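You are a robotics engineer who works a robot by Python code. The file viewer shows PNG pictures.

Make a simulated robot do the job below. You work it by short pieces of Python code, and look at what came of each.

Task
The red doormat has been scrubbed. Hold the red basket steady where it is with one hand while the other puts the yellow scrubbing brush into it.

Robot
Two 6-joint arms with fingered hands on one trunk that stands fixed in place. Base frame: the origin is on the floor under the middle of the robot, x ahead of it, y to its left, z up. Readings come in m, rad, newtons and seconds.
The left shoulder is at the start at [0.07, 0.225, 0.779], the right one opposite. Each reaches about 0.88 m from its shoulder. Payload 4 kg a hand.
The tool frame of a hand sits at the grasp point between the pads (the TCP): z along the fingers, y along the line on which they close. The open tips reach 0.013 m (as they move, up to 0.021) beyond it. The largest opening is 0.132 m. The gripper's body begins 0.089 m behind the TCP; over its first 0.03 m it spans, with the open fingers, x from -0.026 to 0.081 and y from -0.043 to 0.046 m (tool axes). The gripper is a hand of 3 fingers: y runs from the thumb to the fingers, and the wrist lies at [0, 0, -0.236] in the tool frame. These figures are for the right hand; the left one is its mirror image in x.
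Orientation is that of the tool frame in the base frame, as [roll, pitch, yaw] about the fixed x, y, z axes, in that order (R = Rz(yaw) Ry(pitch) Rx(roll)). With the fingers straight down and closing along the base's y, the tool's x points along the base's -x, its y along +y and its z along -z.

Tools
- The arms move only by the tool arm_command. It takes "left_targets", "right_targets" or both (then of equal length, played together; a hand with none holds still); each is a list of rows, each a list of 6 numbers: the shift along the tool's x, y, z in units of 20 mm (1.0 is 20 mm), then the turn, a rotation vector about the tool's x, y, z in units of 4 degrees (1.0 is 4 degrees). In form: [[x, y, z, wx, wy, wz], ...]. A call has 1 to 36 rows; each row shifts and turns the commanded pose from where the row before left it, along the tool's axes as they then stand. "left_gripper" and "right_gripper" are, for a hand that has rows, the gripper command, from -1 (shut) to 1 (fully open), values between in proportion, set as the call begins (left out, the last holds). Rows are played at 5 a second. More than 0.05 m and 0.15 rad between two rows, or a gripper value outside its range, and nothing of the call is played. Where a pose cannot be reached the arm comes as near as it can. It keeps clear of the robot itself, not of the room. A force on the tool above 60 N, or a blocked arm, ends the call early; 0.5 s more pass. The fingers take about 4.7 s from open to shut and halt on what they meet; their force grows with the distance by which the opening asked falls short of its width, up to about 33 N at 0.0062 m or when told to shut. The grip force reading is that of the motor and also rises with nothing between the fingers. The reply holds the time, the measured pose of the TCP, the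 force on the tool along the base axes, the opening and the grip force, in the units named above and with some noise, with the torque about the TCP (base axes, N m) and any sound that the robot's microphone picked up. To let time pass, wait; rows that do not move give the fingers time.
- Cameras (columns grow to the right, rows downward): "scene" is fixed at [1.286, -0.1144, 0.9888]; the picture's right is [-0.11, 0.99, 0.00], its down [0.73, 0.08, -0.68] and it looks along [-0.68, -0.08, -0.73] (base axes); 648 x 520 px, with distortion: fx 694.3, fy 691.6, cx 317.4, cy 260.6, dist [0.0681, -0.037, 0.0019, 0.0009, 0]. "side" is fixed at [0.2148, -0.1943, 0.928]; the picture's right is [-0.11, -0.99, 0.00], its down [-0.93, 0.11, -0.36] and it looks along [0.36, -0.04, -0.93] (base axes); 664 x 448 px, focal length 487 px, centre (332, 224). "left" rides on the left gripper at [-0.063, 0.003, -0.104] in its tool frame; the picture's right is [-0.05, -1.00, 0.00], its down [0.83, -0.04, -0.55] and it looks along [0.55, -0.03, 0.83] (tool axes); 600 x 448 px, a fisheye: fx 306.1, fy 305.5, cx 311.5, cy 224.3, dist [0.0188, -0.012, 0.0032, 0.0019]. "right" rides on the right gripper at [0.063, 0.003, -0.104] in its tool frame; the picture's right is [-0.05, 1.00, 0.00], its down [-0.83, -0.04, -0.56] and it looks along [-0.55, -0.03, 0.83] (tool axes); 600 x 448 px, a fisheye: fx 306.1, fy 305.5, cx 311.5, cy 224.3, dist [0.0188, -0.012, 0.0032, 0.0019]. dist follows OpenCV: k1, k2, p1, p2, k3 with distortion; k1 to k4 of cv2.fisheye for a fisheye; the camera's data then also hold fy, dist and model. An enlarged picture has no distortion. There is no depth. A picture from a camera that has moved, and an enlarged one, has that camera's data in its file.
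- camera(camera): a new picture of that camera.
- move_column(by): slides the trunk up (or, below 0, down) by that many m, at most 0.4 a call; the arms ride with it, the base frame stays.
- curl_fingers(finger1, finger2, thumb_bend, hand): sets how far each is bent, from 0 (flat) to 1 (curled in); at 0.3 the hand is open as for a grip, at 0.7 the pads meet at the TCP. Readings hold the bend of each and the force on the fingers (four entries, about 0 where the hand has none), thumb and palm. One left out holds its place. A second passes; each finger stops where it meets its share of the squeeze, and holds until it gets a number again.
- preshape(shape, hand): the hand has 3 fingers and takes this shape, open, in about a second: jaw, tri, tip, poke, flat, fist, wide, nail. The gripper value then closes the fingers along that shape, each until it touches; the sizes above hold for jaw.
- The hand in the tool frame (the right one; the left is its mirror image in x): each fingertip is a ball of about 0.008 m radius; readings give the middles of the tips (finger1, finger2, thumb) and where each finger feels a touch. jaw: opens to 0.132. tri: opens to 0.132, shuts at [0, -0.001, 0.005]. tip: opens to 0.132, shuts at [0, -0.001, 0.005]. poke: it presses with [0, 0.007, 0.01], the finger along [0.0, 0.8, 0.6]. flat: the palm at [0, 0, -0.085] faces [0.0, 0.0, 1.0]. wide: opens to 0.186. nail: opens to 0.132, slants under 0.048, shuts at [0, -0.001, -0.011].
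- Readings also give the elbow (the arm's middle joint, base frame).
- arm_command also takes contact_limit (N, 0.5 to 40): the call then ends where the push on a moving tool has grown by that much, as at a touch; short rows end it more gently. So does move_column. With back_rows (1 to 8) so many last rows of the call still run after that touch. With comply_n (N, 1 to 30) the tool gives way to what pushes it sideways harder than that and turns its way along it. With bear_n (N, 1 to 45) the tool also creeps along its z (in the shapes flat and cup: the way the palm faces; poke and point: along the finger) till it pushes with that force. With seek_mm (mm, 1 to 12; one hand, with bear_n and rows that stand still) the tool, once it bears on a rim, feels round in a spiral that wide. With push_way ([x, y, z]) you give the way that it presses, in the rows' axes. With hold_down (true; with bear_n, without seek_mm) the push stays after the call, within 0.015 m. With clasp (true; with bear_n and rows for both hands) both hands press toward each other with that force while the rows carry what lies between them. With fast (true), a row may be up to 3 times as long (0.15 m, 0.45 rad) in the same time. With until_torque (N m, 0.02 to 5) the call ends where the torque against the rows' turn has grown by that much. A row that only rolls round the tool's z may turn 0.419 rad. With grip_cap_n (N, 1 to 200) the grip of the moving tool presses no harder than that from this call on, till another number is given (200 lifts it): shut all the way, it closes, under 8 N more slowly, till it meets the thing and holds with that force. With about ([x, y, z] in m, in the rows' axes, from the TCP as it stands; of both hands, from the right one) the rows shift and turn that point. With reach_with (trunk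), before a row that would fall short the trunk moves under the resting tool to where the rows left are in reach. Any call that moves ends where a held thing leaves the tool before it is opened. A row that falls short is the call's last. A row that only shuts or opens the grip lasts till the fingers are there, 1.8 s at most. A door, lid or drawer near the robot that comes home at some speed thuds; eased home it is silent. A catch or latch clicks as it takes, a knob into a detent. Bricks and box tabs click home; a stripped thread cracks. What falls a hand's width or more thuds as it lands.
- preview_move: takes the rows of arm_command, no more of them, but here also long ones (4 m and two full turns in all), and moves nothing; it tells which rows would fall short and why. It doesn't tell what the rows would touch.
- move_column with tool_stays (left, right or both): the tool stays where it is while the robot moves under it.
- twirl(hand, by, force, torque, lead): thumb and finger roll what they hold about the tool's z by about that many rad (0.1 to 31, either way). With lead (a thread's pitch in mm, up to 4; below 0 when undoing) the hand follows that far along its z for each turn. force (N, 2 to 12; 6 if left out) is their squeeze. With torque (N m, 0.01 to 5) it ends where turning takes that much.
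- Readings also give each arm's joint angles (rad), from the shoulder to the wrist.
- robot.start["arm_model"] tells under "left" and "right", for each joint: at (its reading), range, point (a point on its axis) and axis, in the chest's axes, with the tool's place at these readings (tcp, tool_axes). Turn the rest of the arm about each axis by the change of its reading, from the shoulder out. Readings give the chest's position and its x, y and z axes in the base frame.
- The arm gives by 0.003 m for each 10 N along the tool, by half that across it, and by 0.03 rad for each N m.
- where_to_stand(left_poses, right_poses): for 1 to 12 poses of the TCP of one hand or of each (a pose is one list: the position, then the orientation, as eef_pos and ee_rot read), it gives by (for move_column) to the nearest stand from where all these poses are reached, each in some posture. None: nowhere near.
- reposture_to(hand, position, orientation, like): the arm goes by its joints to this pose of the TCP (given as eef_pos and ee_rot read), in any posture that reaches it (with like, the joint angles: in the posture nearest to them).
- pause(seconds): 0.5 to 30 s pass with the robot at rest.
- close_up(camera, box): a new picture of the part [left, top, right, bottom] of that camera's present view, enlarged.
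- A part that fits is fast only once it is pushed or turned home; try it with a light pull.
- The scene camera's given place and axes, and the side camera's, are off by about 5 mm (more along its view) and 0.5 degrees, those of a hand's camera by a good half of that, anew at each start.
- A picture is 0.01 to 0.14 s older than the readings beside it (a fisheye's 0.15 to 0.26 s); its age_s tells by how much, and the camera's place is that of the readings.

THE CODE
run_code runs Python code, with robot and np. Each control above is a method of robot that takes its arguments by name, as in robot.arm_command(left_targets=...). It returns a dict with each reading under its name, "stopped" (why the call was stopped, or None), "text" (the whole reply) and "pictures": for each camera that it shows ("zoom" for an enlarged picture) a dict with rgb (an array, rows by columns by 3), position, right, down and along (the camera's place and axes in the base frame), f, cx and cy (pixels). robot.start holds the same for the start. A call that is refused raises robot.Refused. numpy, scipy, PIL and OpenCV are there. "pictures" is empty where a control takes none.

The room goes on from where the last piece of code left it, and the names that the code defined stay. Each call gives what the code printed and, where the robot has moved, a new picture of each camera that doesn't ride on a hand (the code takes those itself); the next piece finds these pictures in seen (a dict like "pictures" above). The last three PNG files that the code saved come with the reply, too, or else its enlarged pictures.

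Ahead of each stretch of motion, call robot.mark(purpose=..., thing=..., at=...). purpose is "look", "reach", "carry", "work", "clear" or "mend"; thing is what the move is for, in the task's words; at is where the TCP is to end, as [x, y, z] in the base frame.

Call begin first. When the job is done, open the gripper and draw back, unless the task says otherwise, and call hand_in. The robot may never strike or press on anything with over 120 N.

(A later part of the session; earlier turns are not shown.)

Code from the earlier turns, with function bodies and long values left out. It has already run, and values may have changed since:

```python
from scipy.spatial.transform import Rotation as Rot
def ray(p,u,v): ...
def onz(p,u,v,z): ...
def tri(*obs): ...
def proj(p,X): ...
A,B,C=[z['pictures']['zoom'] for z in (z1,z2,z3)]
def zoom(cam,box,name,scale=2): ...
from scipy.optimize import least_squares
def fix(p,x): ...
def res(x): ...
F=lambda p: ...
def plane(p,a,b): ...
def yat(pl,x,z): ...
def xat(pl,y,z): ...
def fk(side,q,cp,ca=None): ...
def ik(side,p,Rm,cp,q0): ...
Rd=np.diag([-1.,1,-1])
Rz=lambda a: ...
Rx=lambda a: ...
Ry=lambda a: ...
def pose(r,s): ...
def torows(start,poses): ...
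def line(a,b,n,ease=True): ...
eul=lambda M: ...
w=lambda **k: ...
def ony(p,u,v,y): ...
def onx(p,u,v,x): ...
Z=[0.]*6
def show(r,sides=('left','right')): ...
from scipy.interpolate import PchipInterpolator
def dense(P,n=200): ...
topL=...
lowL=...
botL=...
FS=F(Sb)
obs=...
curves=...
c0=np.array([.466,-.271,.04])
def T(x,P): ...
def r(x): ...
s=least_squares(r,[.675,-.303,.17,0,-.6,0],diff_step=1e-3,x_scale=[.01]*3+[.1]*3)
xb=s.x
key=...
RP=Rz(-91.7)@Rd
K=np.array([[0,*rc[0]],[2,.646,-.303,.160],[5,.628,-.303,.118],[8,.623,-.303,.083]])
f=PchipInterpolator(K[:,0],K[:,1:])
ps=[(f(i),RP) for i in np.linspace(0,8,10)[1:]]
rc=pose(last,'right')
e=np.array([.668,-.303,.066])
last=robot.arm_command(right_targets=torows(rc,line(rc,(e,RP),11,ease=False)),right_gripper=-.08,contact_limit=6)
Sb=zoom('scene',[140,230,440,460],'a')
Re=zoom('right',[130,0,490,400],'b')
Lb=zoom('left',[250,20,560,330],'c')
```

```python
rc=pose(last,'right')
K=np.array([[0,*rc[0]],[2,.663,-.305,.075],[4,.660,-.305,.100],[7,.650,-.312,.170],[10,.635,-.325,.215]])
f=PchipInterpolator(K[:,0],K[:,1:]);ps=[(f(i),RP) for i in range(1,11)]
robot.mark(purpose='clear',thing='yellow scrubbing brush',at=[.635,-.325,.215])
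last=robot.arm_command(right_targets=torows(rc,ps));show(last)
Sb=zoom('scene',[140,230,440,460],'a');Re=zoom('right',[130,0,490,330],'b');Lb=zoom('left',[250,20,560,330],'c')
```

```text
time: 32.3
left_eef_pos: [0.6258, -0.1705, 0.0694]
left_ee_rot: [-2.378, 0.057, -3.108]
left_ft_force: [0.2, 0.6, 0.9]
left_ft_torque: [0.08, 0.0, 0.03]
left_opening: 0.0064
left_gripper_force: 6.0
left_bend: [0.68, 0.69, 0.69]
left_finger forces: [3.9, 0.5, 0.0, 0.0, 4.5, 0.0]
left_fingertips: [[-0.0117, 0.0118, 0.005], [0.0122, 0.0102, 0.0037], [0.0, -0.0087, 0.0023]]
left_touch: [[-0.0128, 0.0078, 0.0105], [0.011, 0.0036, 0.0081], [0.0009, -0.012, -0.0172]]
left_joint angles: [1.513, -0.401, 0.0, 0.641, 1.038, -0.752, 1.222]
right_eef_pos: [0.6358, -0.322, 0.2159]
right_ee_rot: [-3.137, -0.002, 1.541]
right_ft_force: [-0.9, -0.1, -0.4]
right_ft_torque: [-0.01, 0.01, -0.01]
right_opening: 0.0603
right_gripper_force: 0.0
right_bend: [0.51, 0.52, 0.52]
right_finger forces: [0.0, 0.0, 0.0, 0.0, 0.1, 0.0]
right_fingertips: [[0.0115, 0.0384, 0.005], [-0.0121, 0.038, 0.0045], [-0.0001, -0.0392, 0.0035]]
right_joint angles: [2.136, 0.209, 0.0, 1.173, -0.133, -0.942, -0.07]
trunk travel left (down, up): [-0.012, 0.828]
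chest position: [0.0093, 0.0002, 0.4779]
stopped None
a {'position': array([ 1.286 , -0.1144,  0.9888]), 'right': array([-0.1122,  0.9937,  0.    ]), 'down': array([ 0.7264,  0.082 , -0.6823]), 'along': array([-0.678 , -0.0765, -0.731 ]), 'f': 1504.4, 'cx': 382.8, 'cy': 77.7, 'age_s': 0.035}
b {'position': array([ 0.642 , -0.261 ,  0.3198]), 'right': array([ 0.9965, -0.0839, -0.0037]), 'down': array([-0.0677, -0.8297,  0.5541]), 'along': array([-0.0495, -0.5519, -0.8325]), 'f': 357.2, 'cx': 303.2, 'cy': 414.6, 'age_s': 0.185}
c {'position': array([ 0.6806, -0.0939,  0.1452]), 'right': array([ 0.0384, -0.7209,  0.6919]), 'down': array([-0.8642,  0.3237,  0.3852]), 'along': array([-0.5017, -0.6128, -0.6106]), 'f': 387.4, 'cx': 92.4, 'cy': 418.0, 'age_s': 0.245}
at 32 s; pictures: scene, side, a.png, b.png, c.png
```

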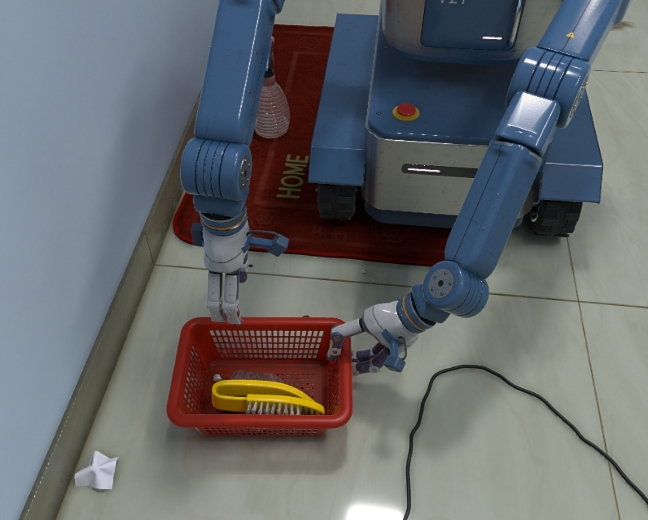

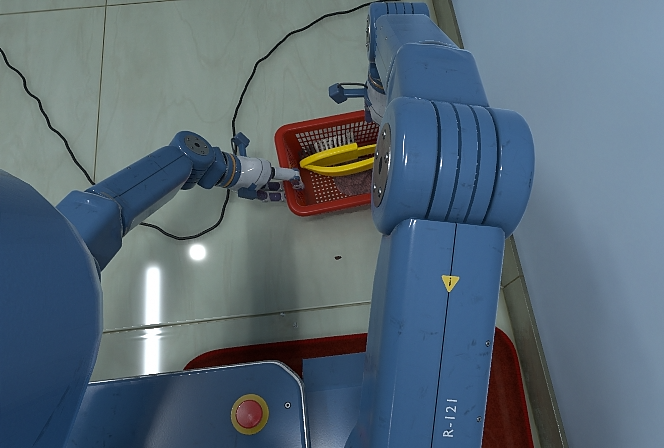

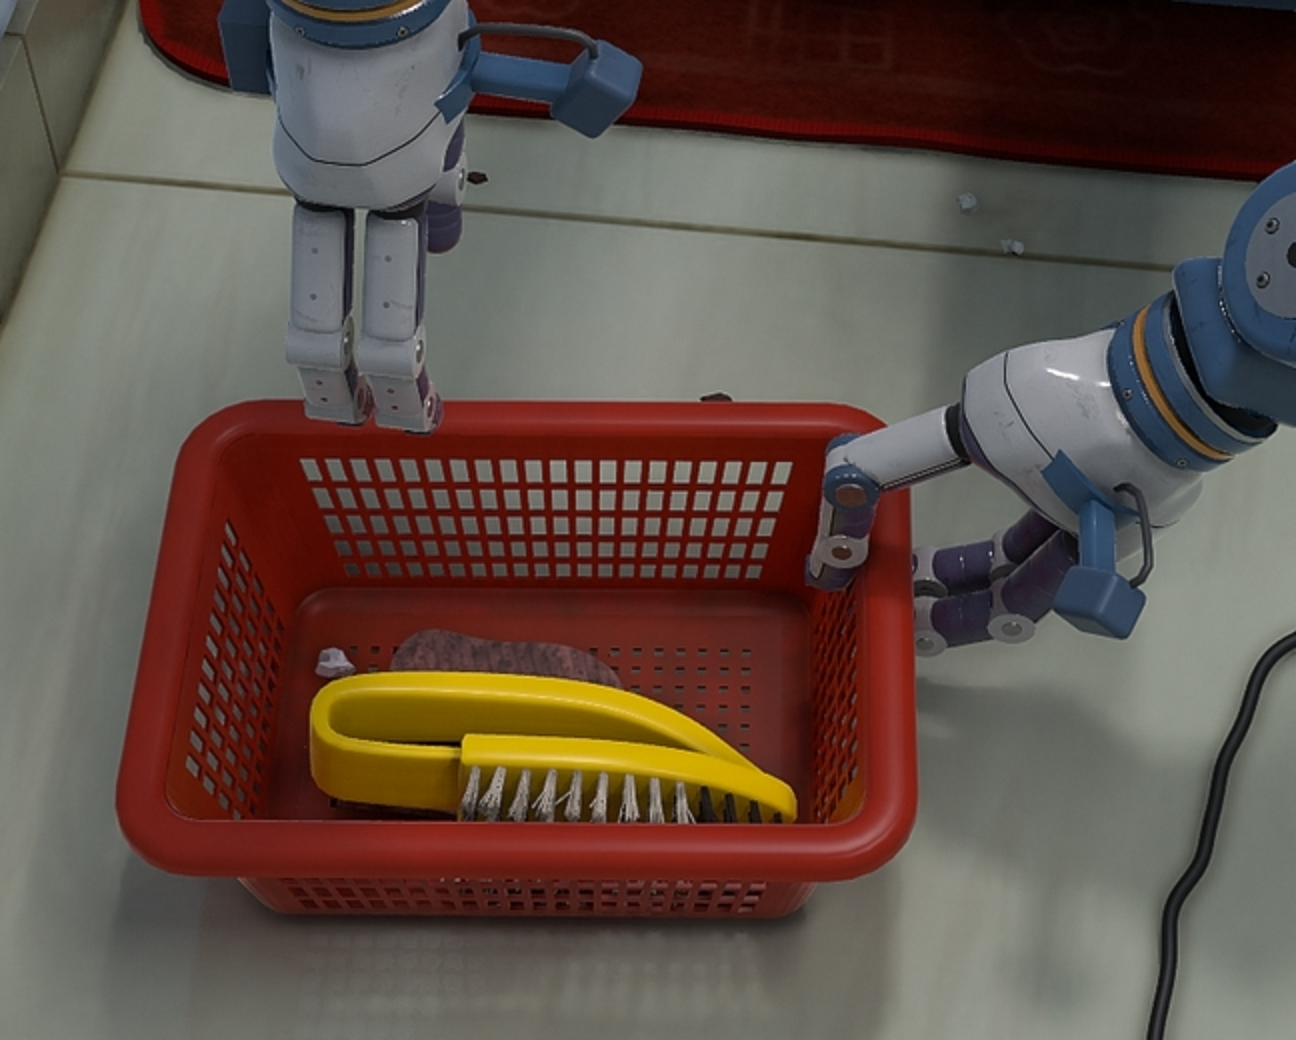

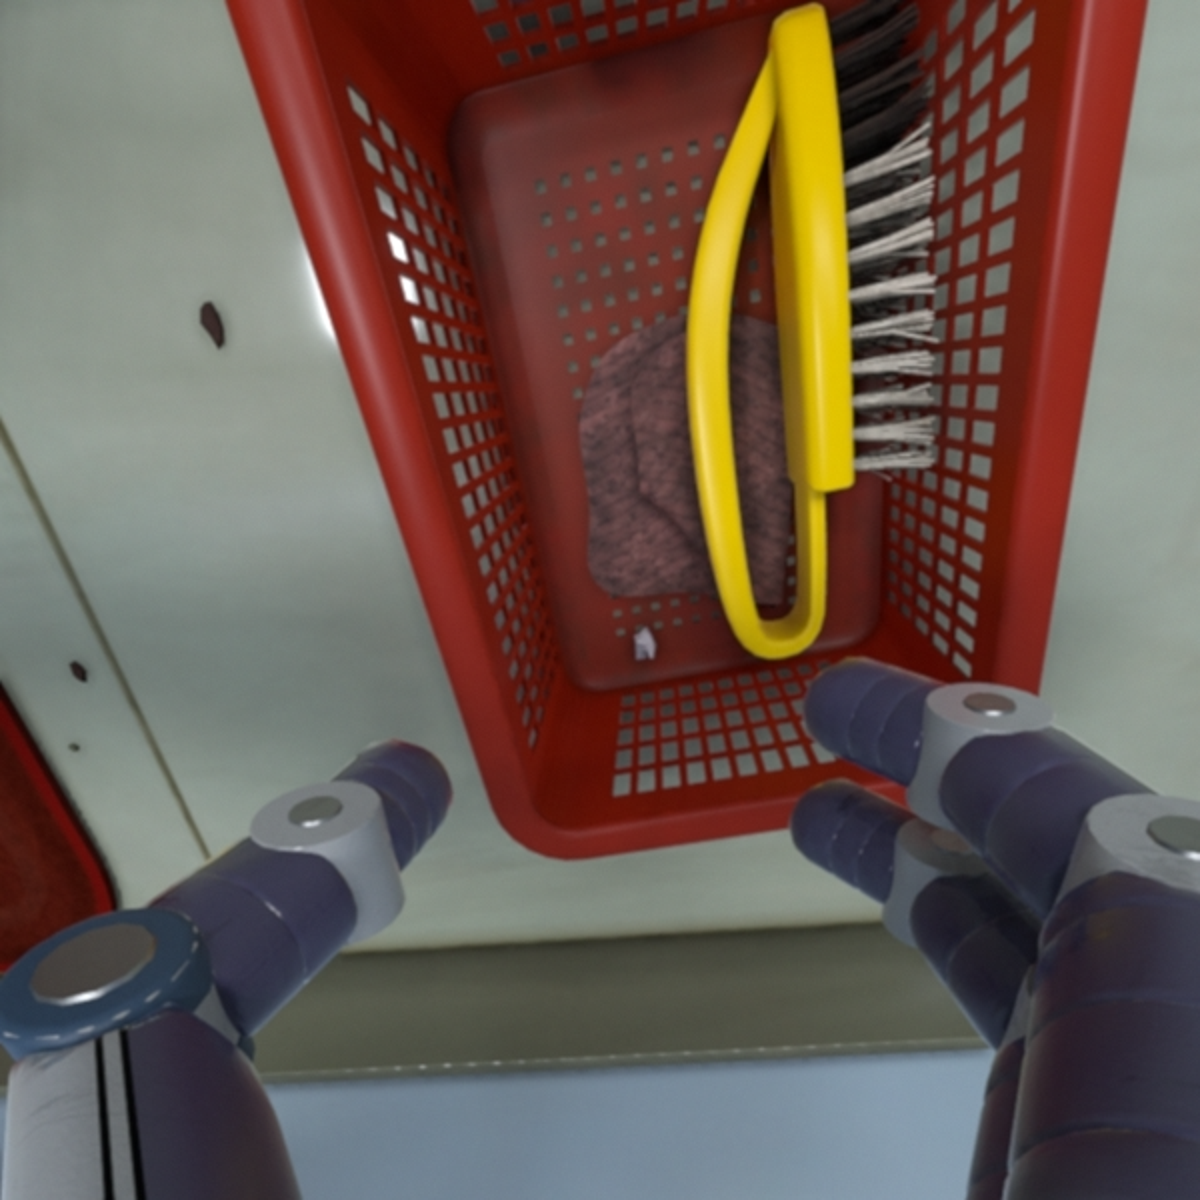

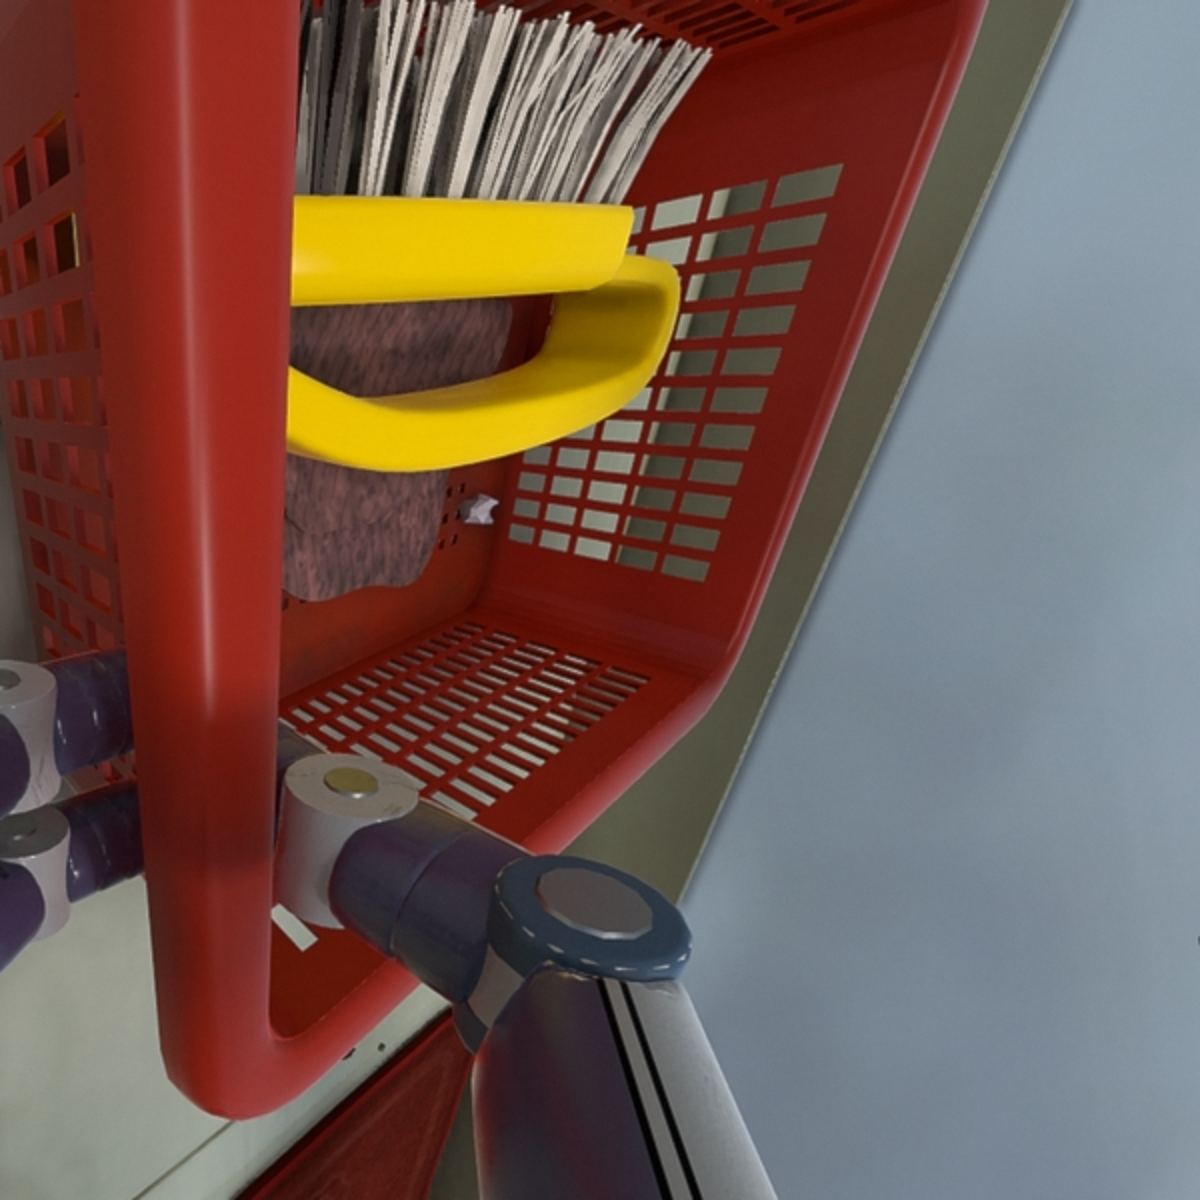

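```python
def basket_pose(p,a,b):
    P,Q=onz(F(p),*a,.0725),onz(F(p),*b,.0725);d=(P-Q)[:2];L=np.linalg.norm(d);d/=L
    return (P+Q)[:2]/2+.0825*np.array([d[1],-d[0]]),np.degrees(np.arctan2(-d[0],d[1])),L
b0=basket_pose(C,(487,223),(211,193));b1=basket_pose(Sb,(792,463),(300,459))
print(b0,b1,b1[0]-b0[0])
lc=pose(last,'left')
print(robot.preview_move(left_targets=torows(lc,line(lc,(lc[0]+[0,-.003,0],Rz(-5)@lc[1]),6)))['text'])
```

```text
(array([ 0.657 , -0.2902]), np.float64(-1.3710389409373718), np.float64(0.1893582485787706)) (array([ 0.6722, -0.283 ]), np.float64(5.834241116350523), np.float64(0.18849291575240476)) [0.0153 0.0072]
every row is in reach
left fingertips at the last pose, as now bent (base frame): [[0.638, -0.17, 0.058], [0.614, -0.169, 0.059], [0.625, -0.183, 0.074]]
at 32 s; pictures: scene, side
```

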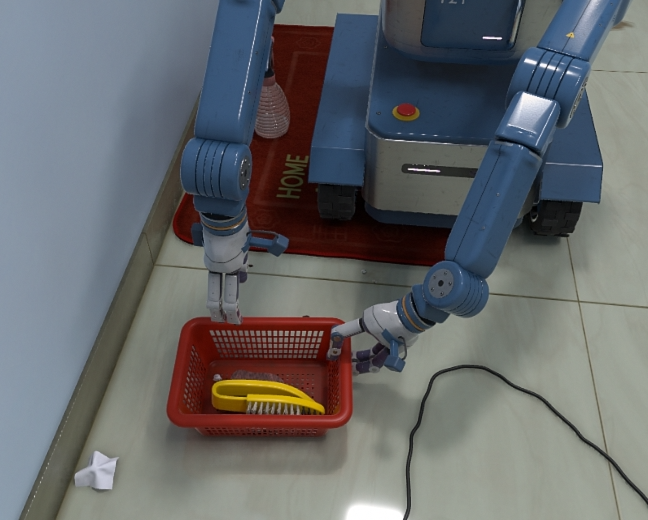

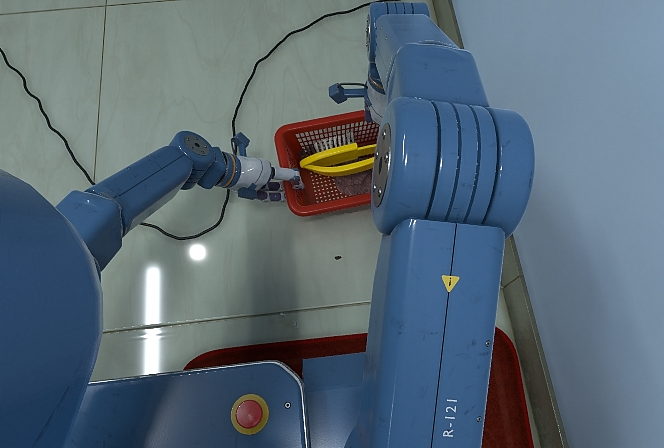

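```python
e=lc[0]+[0,-.003,0]
robot.mark(purpose='mend',thing='red basket',at=[float(v) for v in e])
last=robot.arm_command(left_targets=torows(lc,line(lc,(e,Rz(-3)@lc[1]),6)),left_gripper=-1,grip_cap_n=14);show(last)
Sb=zoom('scene',[140,230,440,460],'a');Lb=zoom('left',[120,20,480,400],'b')
```

```text
time: 33.9
left_eef_pos: [0.6247, -0.174, 0.0684]
left_ee_rot: [-2.377, 0.053, 3.124]
left_ft_force: [-0.5, -0.6, 0.2]
left_ft_torque: [0.22, 0.02, 0.01]
left_opening: 0.0065
left_gripper_force: 14.3
left_bend: [0.69, 0.69, 0.7]
left_finger forces: [5.6, 6.1, 0.0, 0.0, 11.4, 0.0]
left_fingertips: [[-0.0122, 0.0104, 0.0032], [0.0122, 0.0102, 0.0037], [0.0006, -0.0083, 0.0036]]
left_touch: [[-0.0136, 0.0069, 0.0091], [0.0091, 0.0058, 0.0103], [0.0001, -0.0025, -0.0009]]
left_joint angles: [1.452, -0.393, 0.0, 0.517, 0.942, -0.82, 1.279]
right_eef_pos: [0.6358, -0.3224, 0.2158]
right_ee_rot: [-3.137, -0.002, 1.541]
right_ft_force: [0.0, 0.0, -0.3]
right_ft_torque: [0.01, 0.01, -0.01]
right_opening: 0.0603
right_gripper_force: 0.0
right_bend: [0.51, 0.52, 0.52]
right_finger forces: [0.1, 0.0, 0.0, 0.1, 0.1, 0.0]
right_fingertips: [[0.0115, 0.0384, 0.005], [-0.0121, 0.038, 0.0045], [-0.0001, -0.0392, 0.0035]]
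right_joint angles: [2.136, 0.209, 0.0, 1.171, -0.133, -0.942, -0.07]
trunk travel left (down, up): [-0.012, 0.828]
chest position: [0.0093, 0.0001, 0.4778]
stopped None
a {'position': array([ 1.286 , -0.1144,  0.9888]), 'right': array([-0.1122,  0.9937,  0.    ]), 'down': array([ 0.7264,  0.082 , -0.6823]), 'along': array([-0.678 , -0.0765, -0.731 ]), 'f': 1504.4, 'cx': 382.8, 'cy': 77.7, 'age_s': 0.026}
b {'position': array([ 0.6852, -0.0999,  0.1455]), 'right': array([ 0.002 , -0.7213,  0.6926]), 'down': array([-0.8462,  0.3677,  0.3856]), 'along': array([-0.5328, -0.5869, -0.6096]), 'f': 354.8, 'cx': 324.1, 'cy': 330.7, 'age_s': 0.236}
at 34 s; pictures: scene, side, a.png, b.png
```

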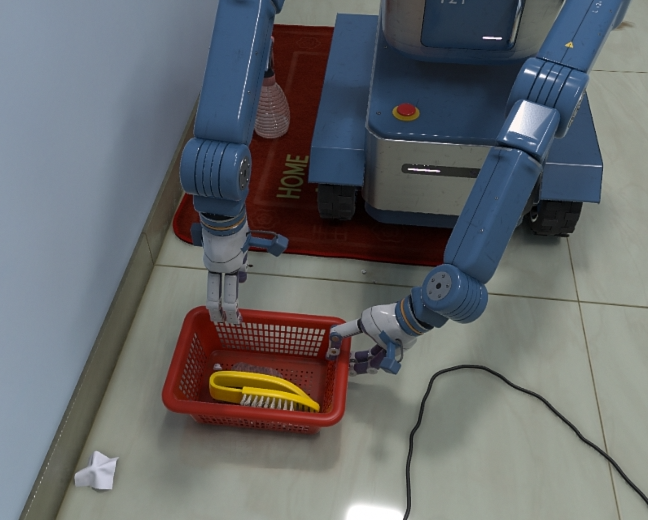

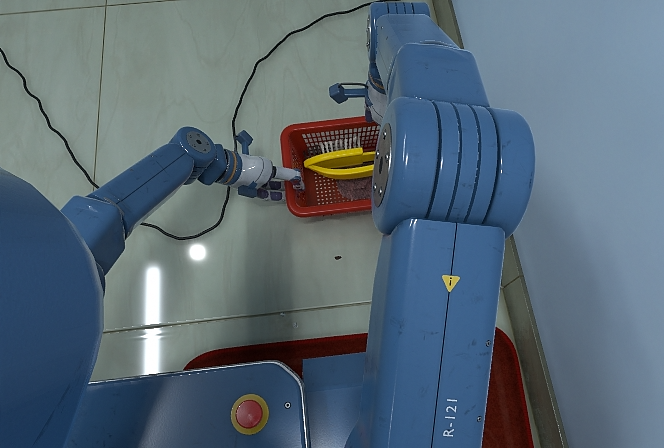

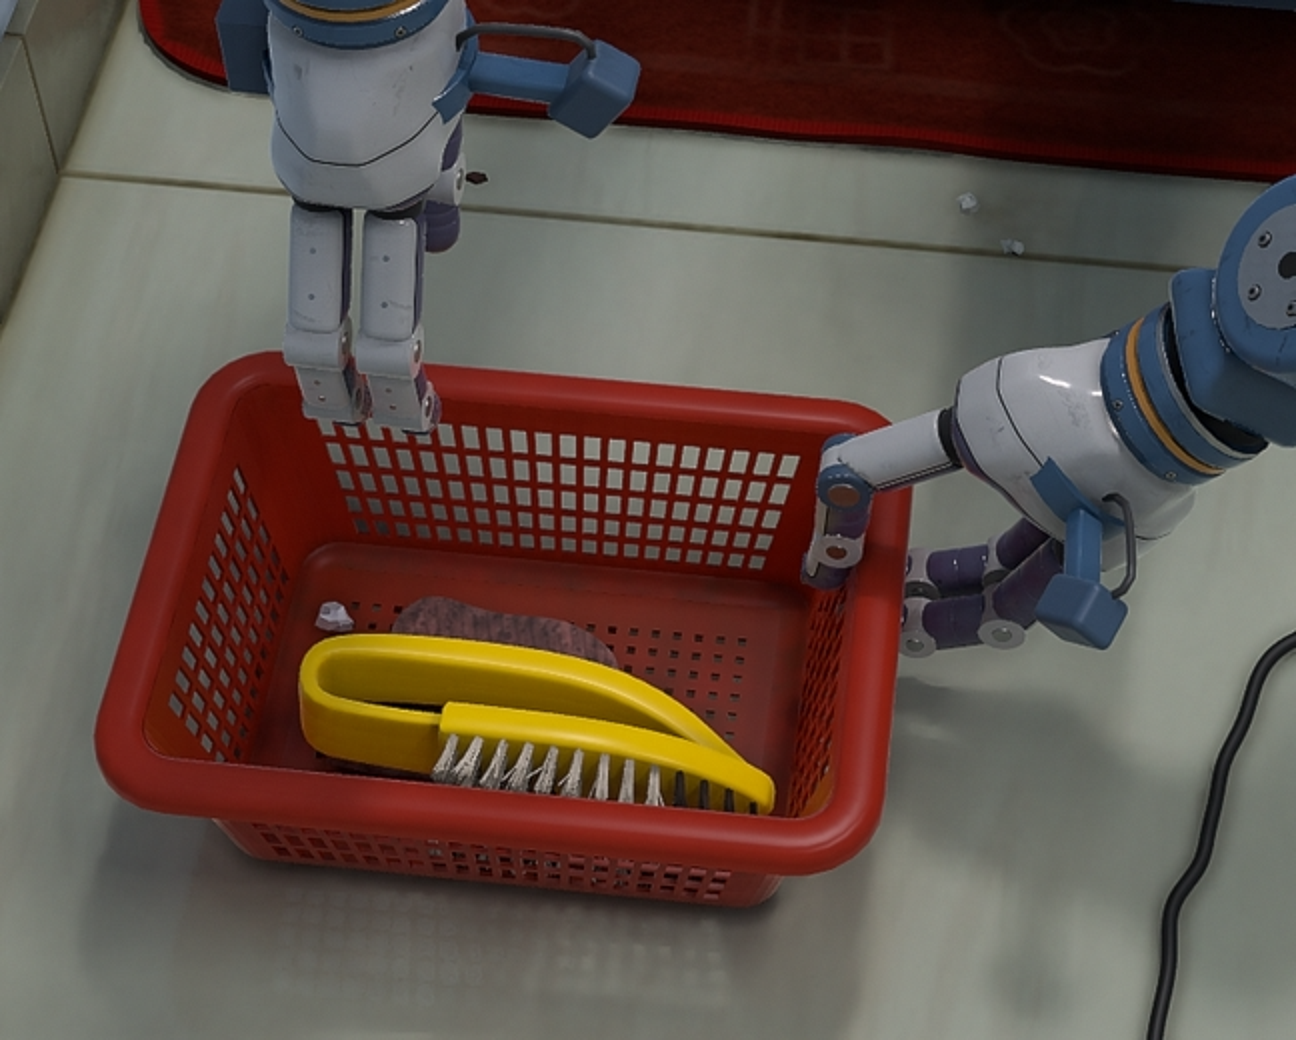

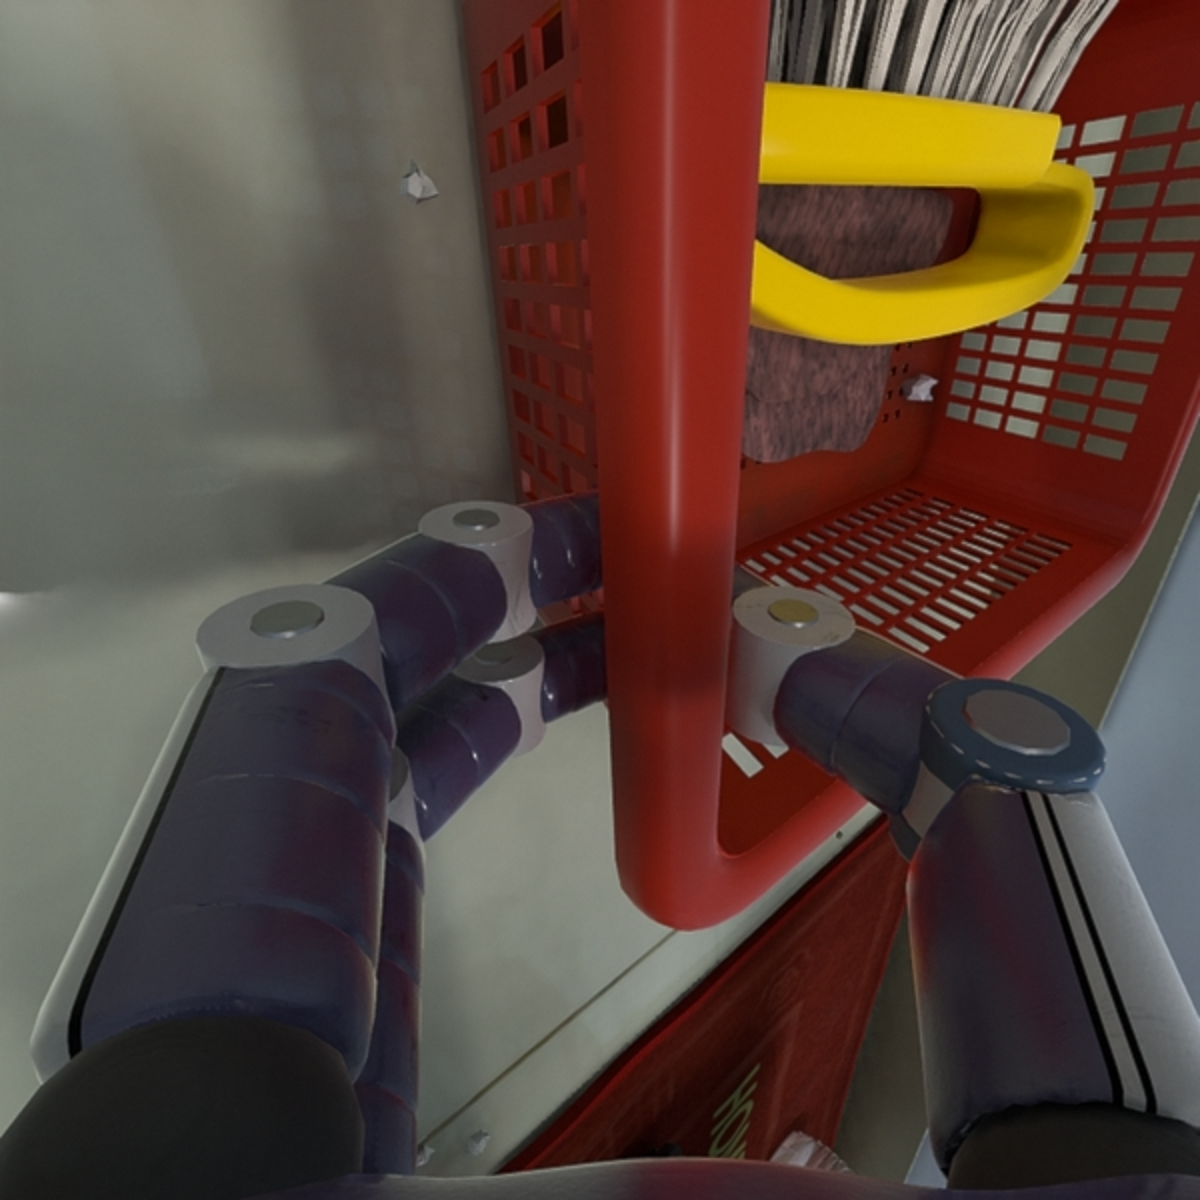

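```python
lc=pose(last,'left');e=lc[0]-.15*lc[1][:,2]+[-.005,.005,0]
rows=torows(lc,line(lc,(e,lc[1]),10))
t=robot.preview_move(left_targets=rows)['text'];print(t)
if t.startswith('every row'):
    robot.mark(purpose='clear',thing='red basket',at=[float(v) for v in e])
    last=robot.arm_command(left_targets=[Z],left_gripper=-.1);print(last['left_opening'],last['left_finger forces'])
    if last['left_opening']>.045:
        last=robot.arm_command(left_targets=rows,left_gripper=.6)
    show(last)
    Sb=zoom('scene',[140,230,440,460],'a');Db=zoom('side',[220,90,440,235],'b')
```

```text
every row is in reach
left fingertips at the last pose, as now bent (base frame): [[0.628, -0.059, 0.167], [0.604, -0.06, 0.166], [0.614, -0.072, 0.18]]
0.0587 [0.1, 0.0, 0.1, 0.0, 0.0, 0.0]
time: 37.7
left_eef_pos: [0.6143, -0.0641, 0.1751]
left_ee_rot: [-2.372, 0.06, 3.125]
left_ft_force: [0.9, 0.6, 0.8]
left_ft_torque: [0.01, 0.0, -0.02]
left_opening: 0.1049
left_gripper_force: 0.0
left_bend: [0.38, 0.38, 0.38]
left_finger forces: [0.0, 0.1, 0.0, 0.0, 0.0, 0.0]
left_fingertips: [[-0.0109, 0.0615, 0.005], [0.0128, 0.0615, 0.0045], [0.0006, -0.0622, 0.0041]]
left_joint angles: [1.97, -0.274, 0.0, 1.227, 1.225, -0.895, 0.888]
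right_eef_pos: [0.6358, -0.3224, 0.2158]
right_ee_rot: [-3.137, -0.002, 1.541]
right_ft_force: [0.4, 0.5, 0.5]
right_ft_torque: [-0.02, -0.04, 0.02]
right_opening: 0.0603
right_gripper_force: 0.1
right_bend: [0.51, 0.52, 0.52]
right_finger forces: [0.1, 0.0, 0.0, 0.0, 0.0, 0.1]
right_fingertips: [[0.0115, 0.0384, 0.005], [-0.0121, 0.038, 0.0045], [-0.0001, -0.0392, 0.0035]]
right_joint angles: [2.136, 0.209, 0.0, 1.171, -0.133, -0.942, -0.07]
trunk travel left (down, up): [-0.012, 0.828]
chest position: [0.0093, 0.0002, 0.4779]
stopped None
a {'position': array([ 1.286 , -0.1144,  0.9888]), 'right': array([-0.1122,  0.9937,  0.    ]), 'down': array([ 0.7264,  0.082 , -0.6823]), 'along': array([-0.678 , -0.0765, -0.731 ]), 'f': 1504.4, 'cx': 382.8, 'cy': 77.7, 'age_s': 0.054}
b {'position': array([ 0.2148, -0.1943,  0.928 ]), 'right': array([-0.1145, -0.9934,  0.    ]), 'down': array([-0.9267,  0.1068, -0.3602]), 'along': array([ 0.3579, -0.0413, -0.9329]), 'f': 1469.9, 'cx': 338.0, 'cy': 409.6, 'age_s': 0.032}
at 38 s; pictures: scene, side, a.png, b.png
```

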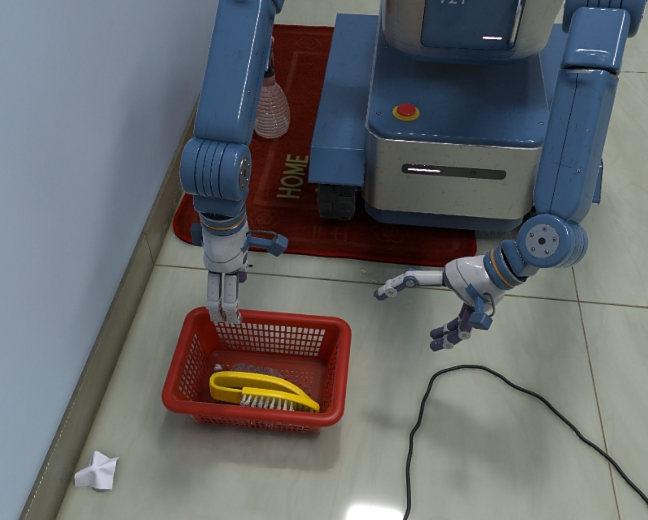

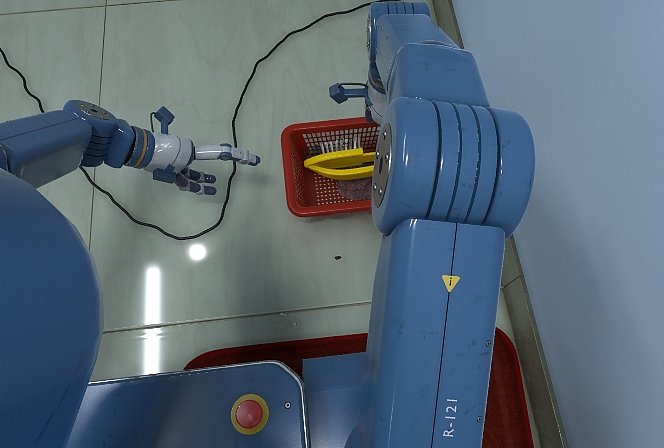

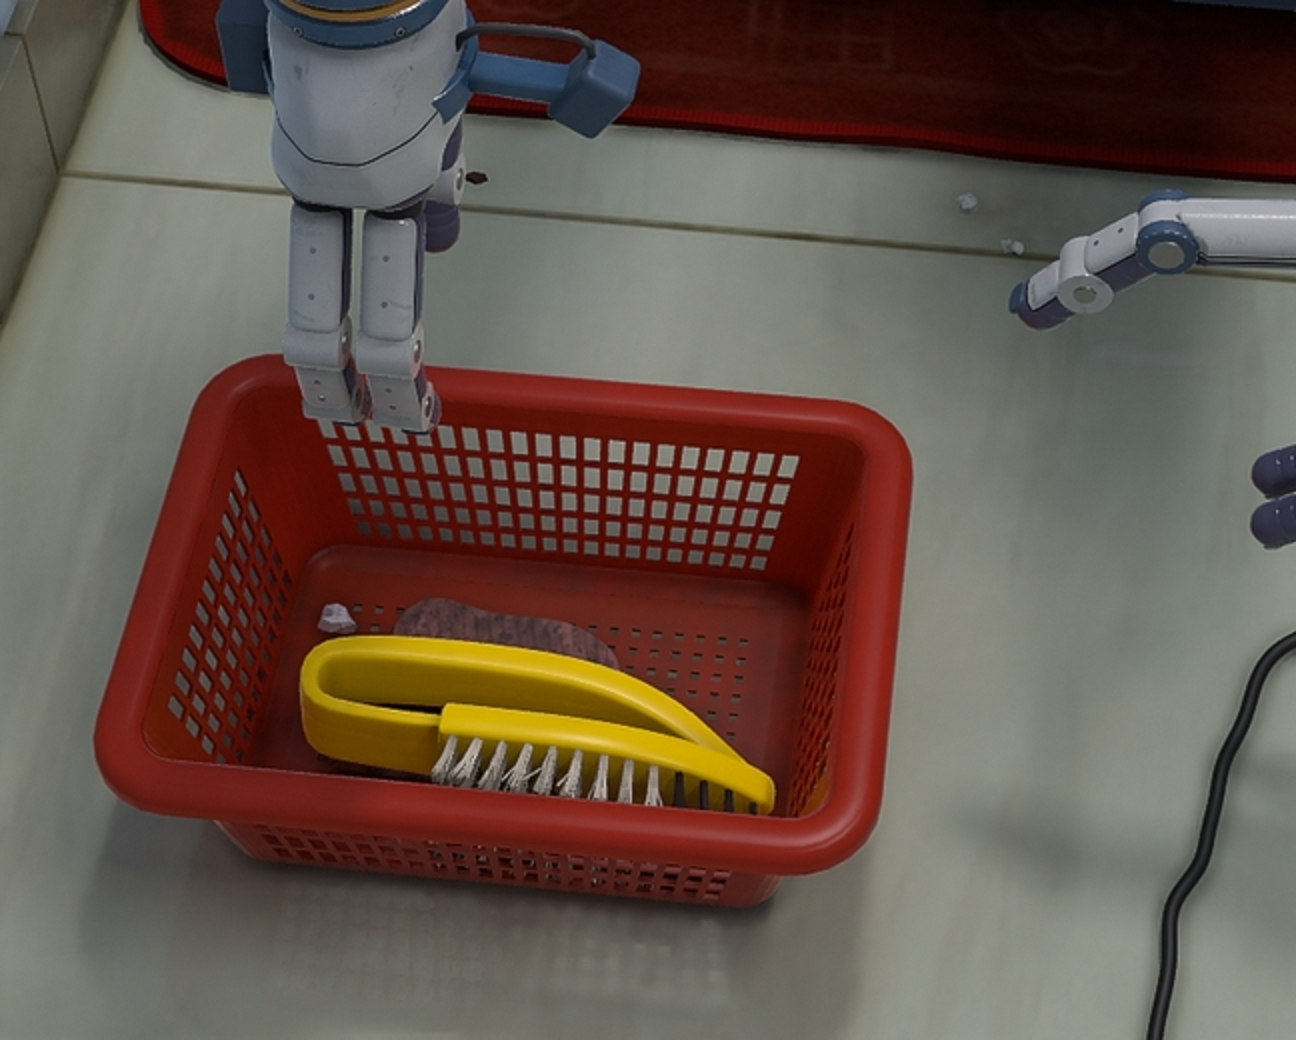

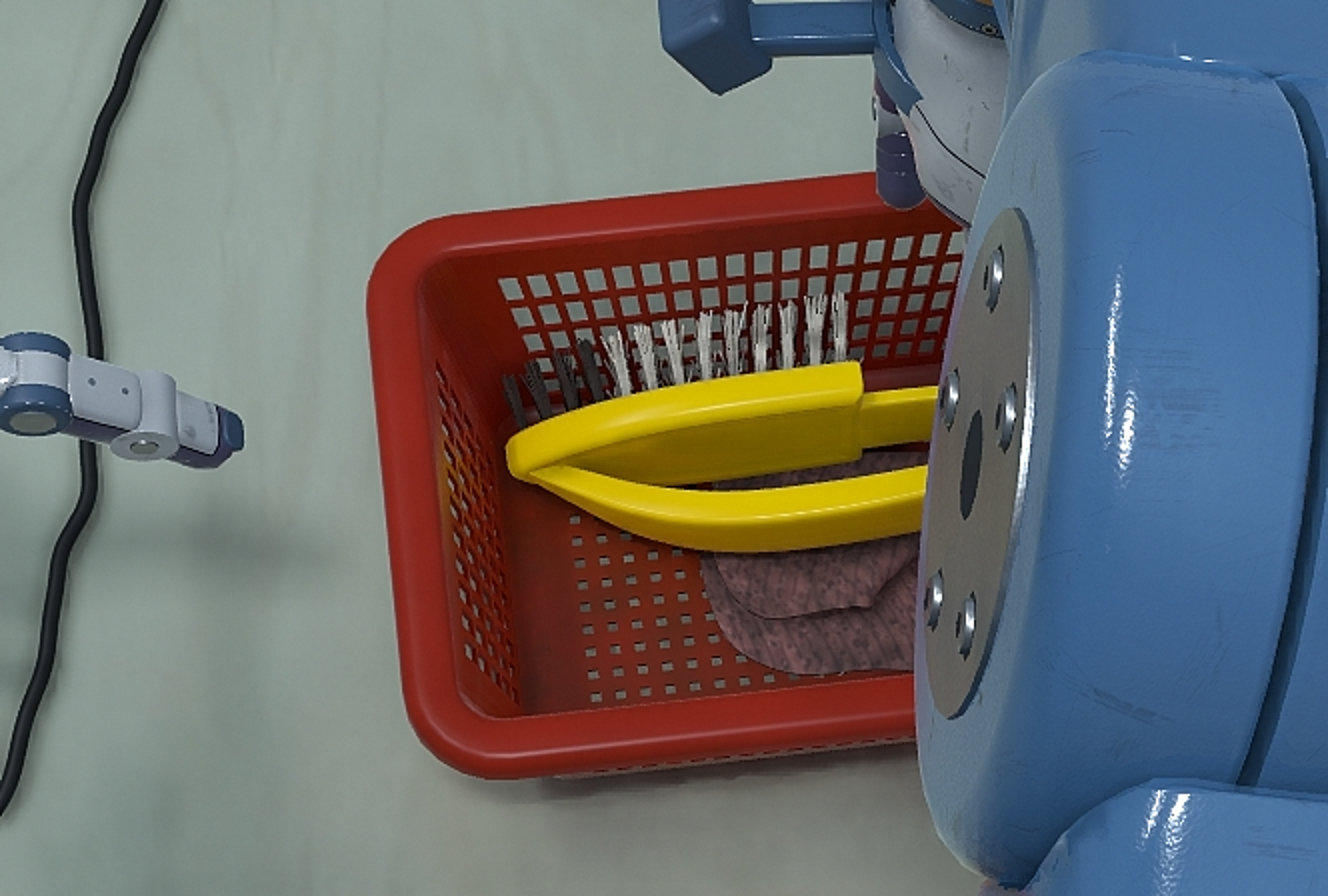

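Request:
hand_in()

```text
Handed in.
```

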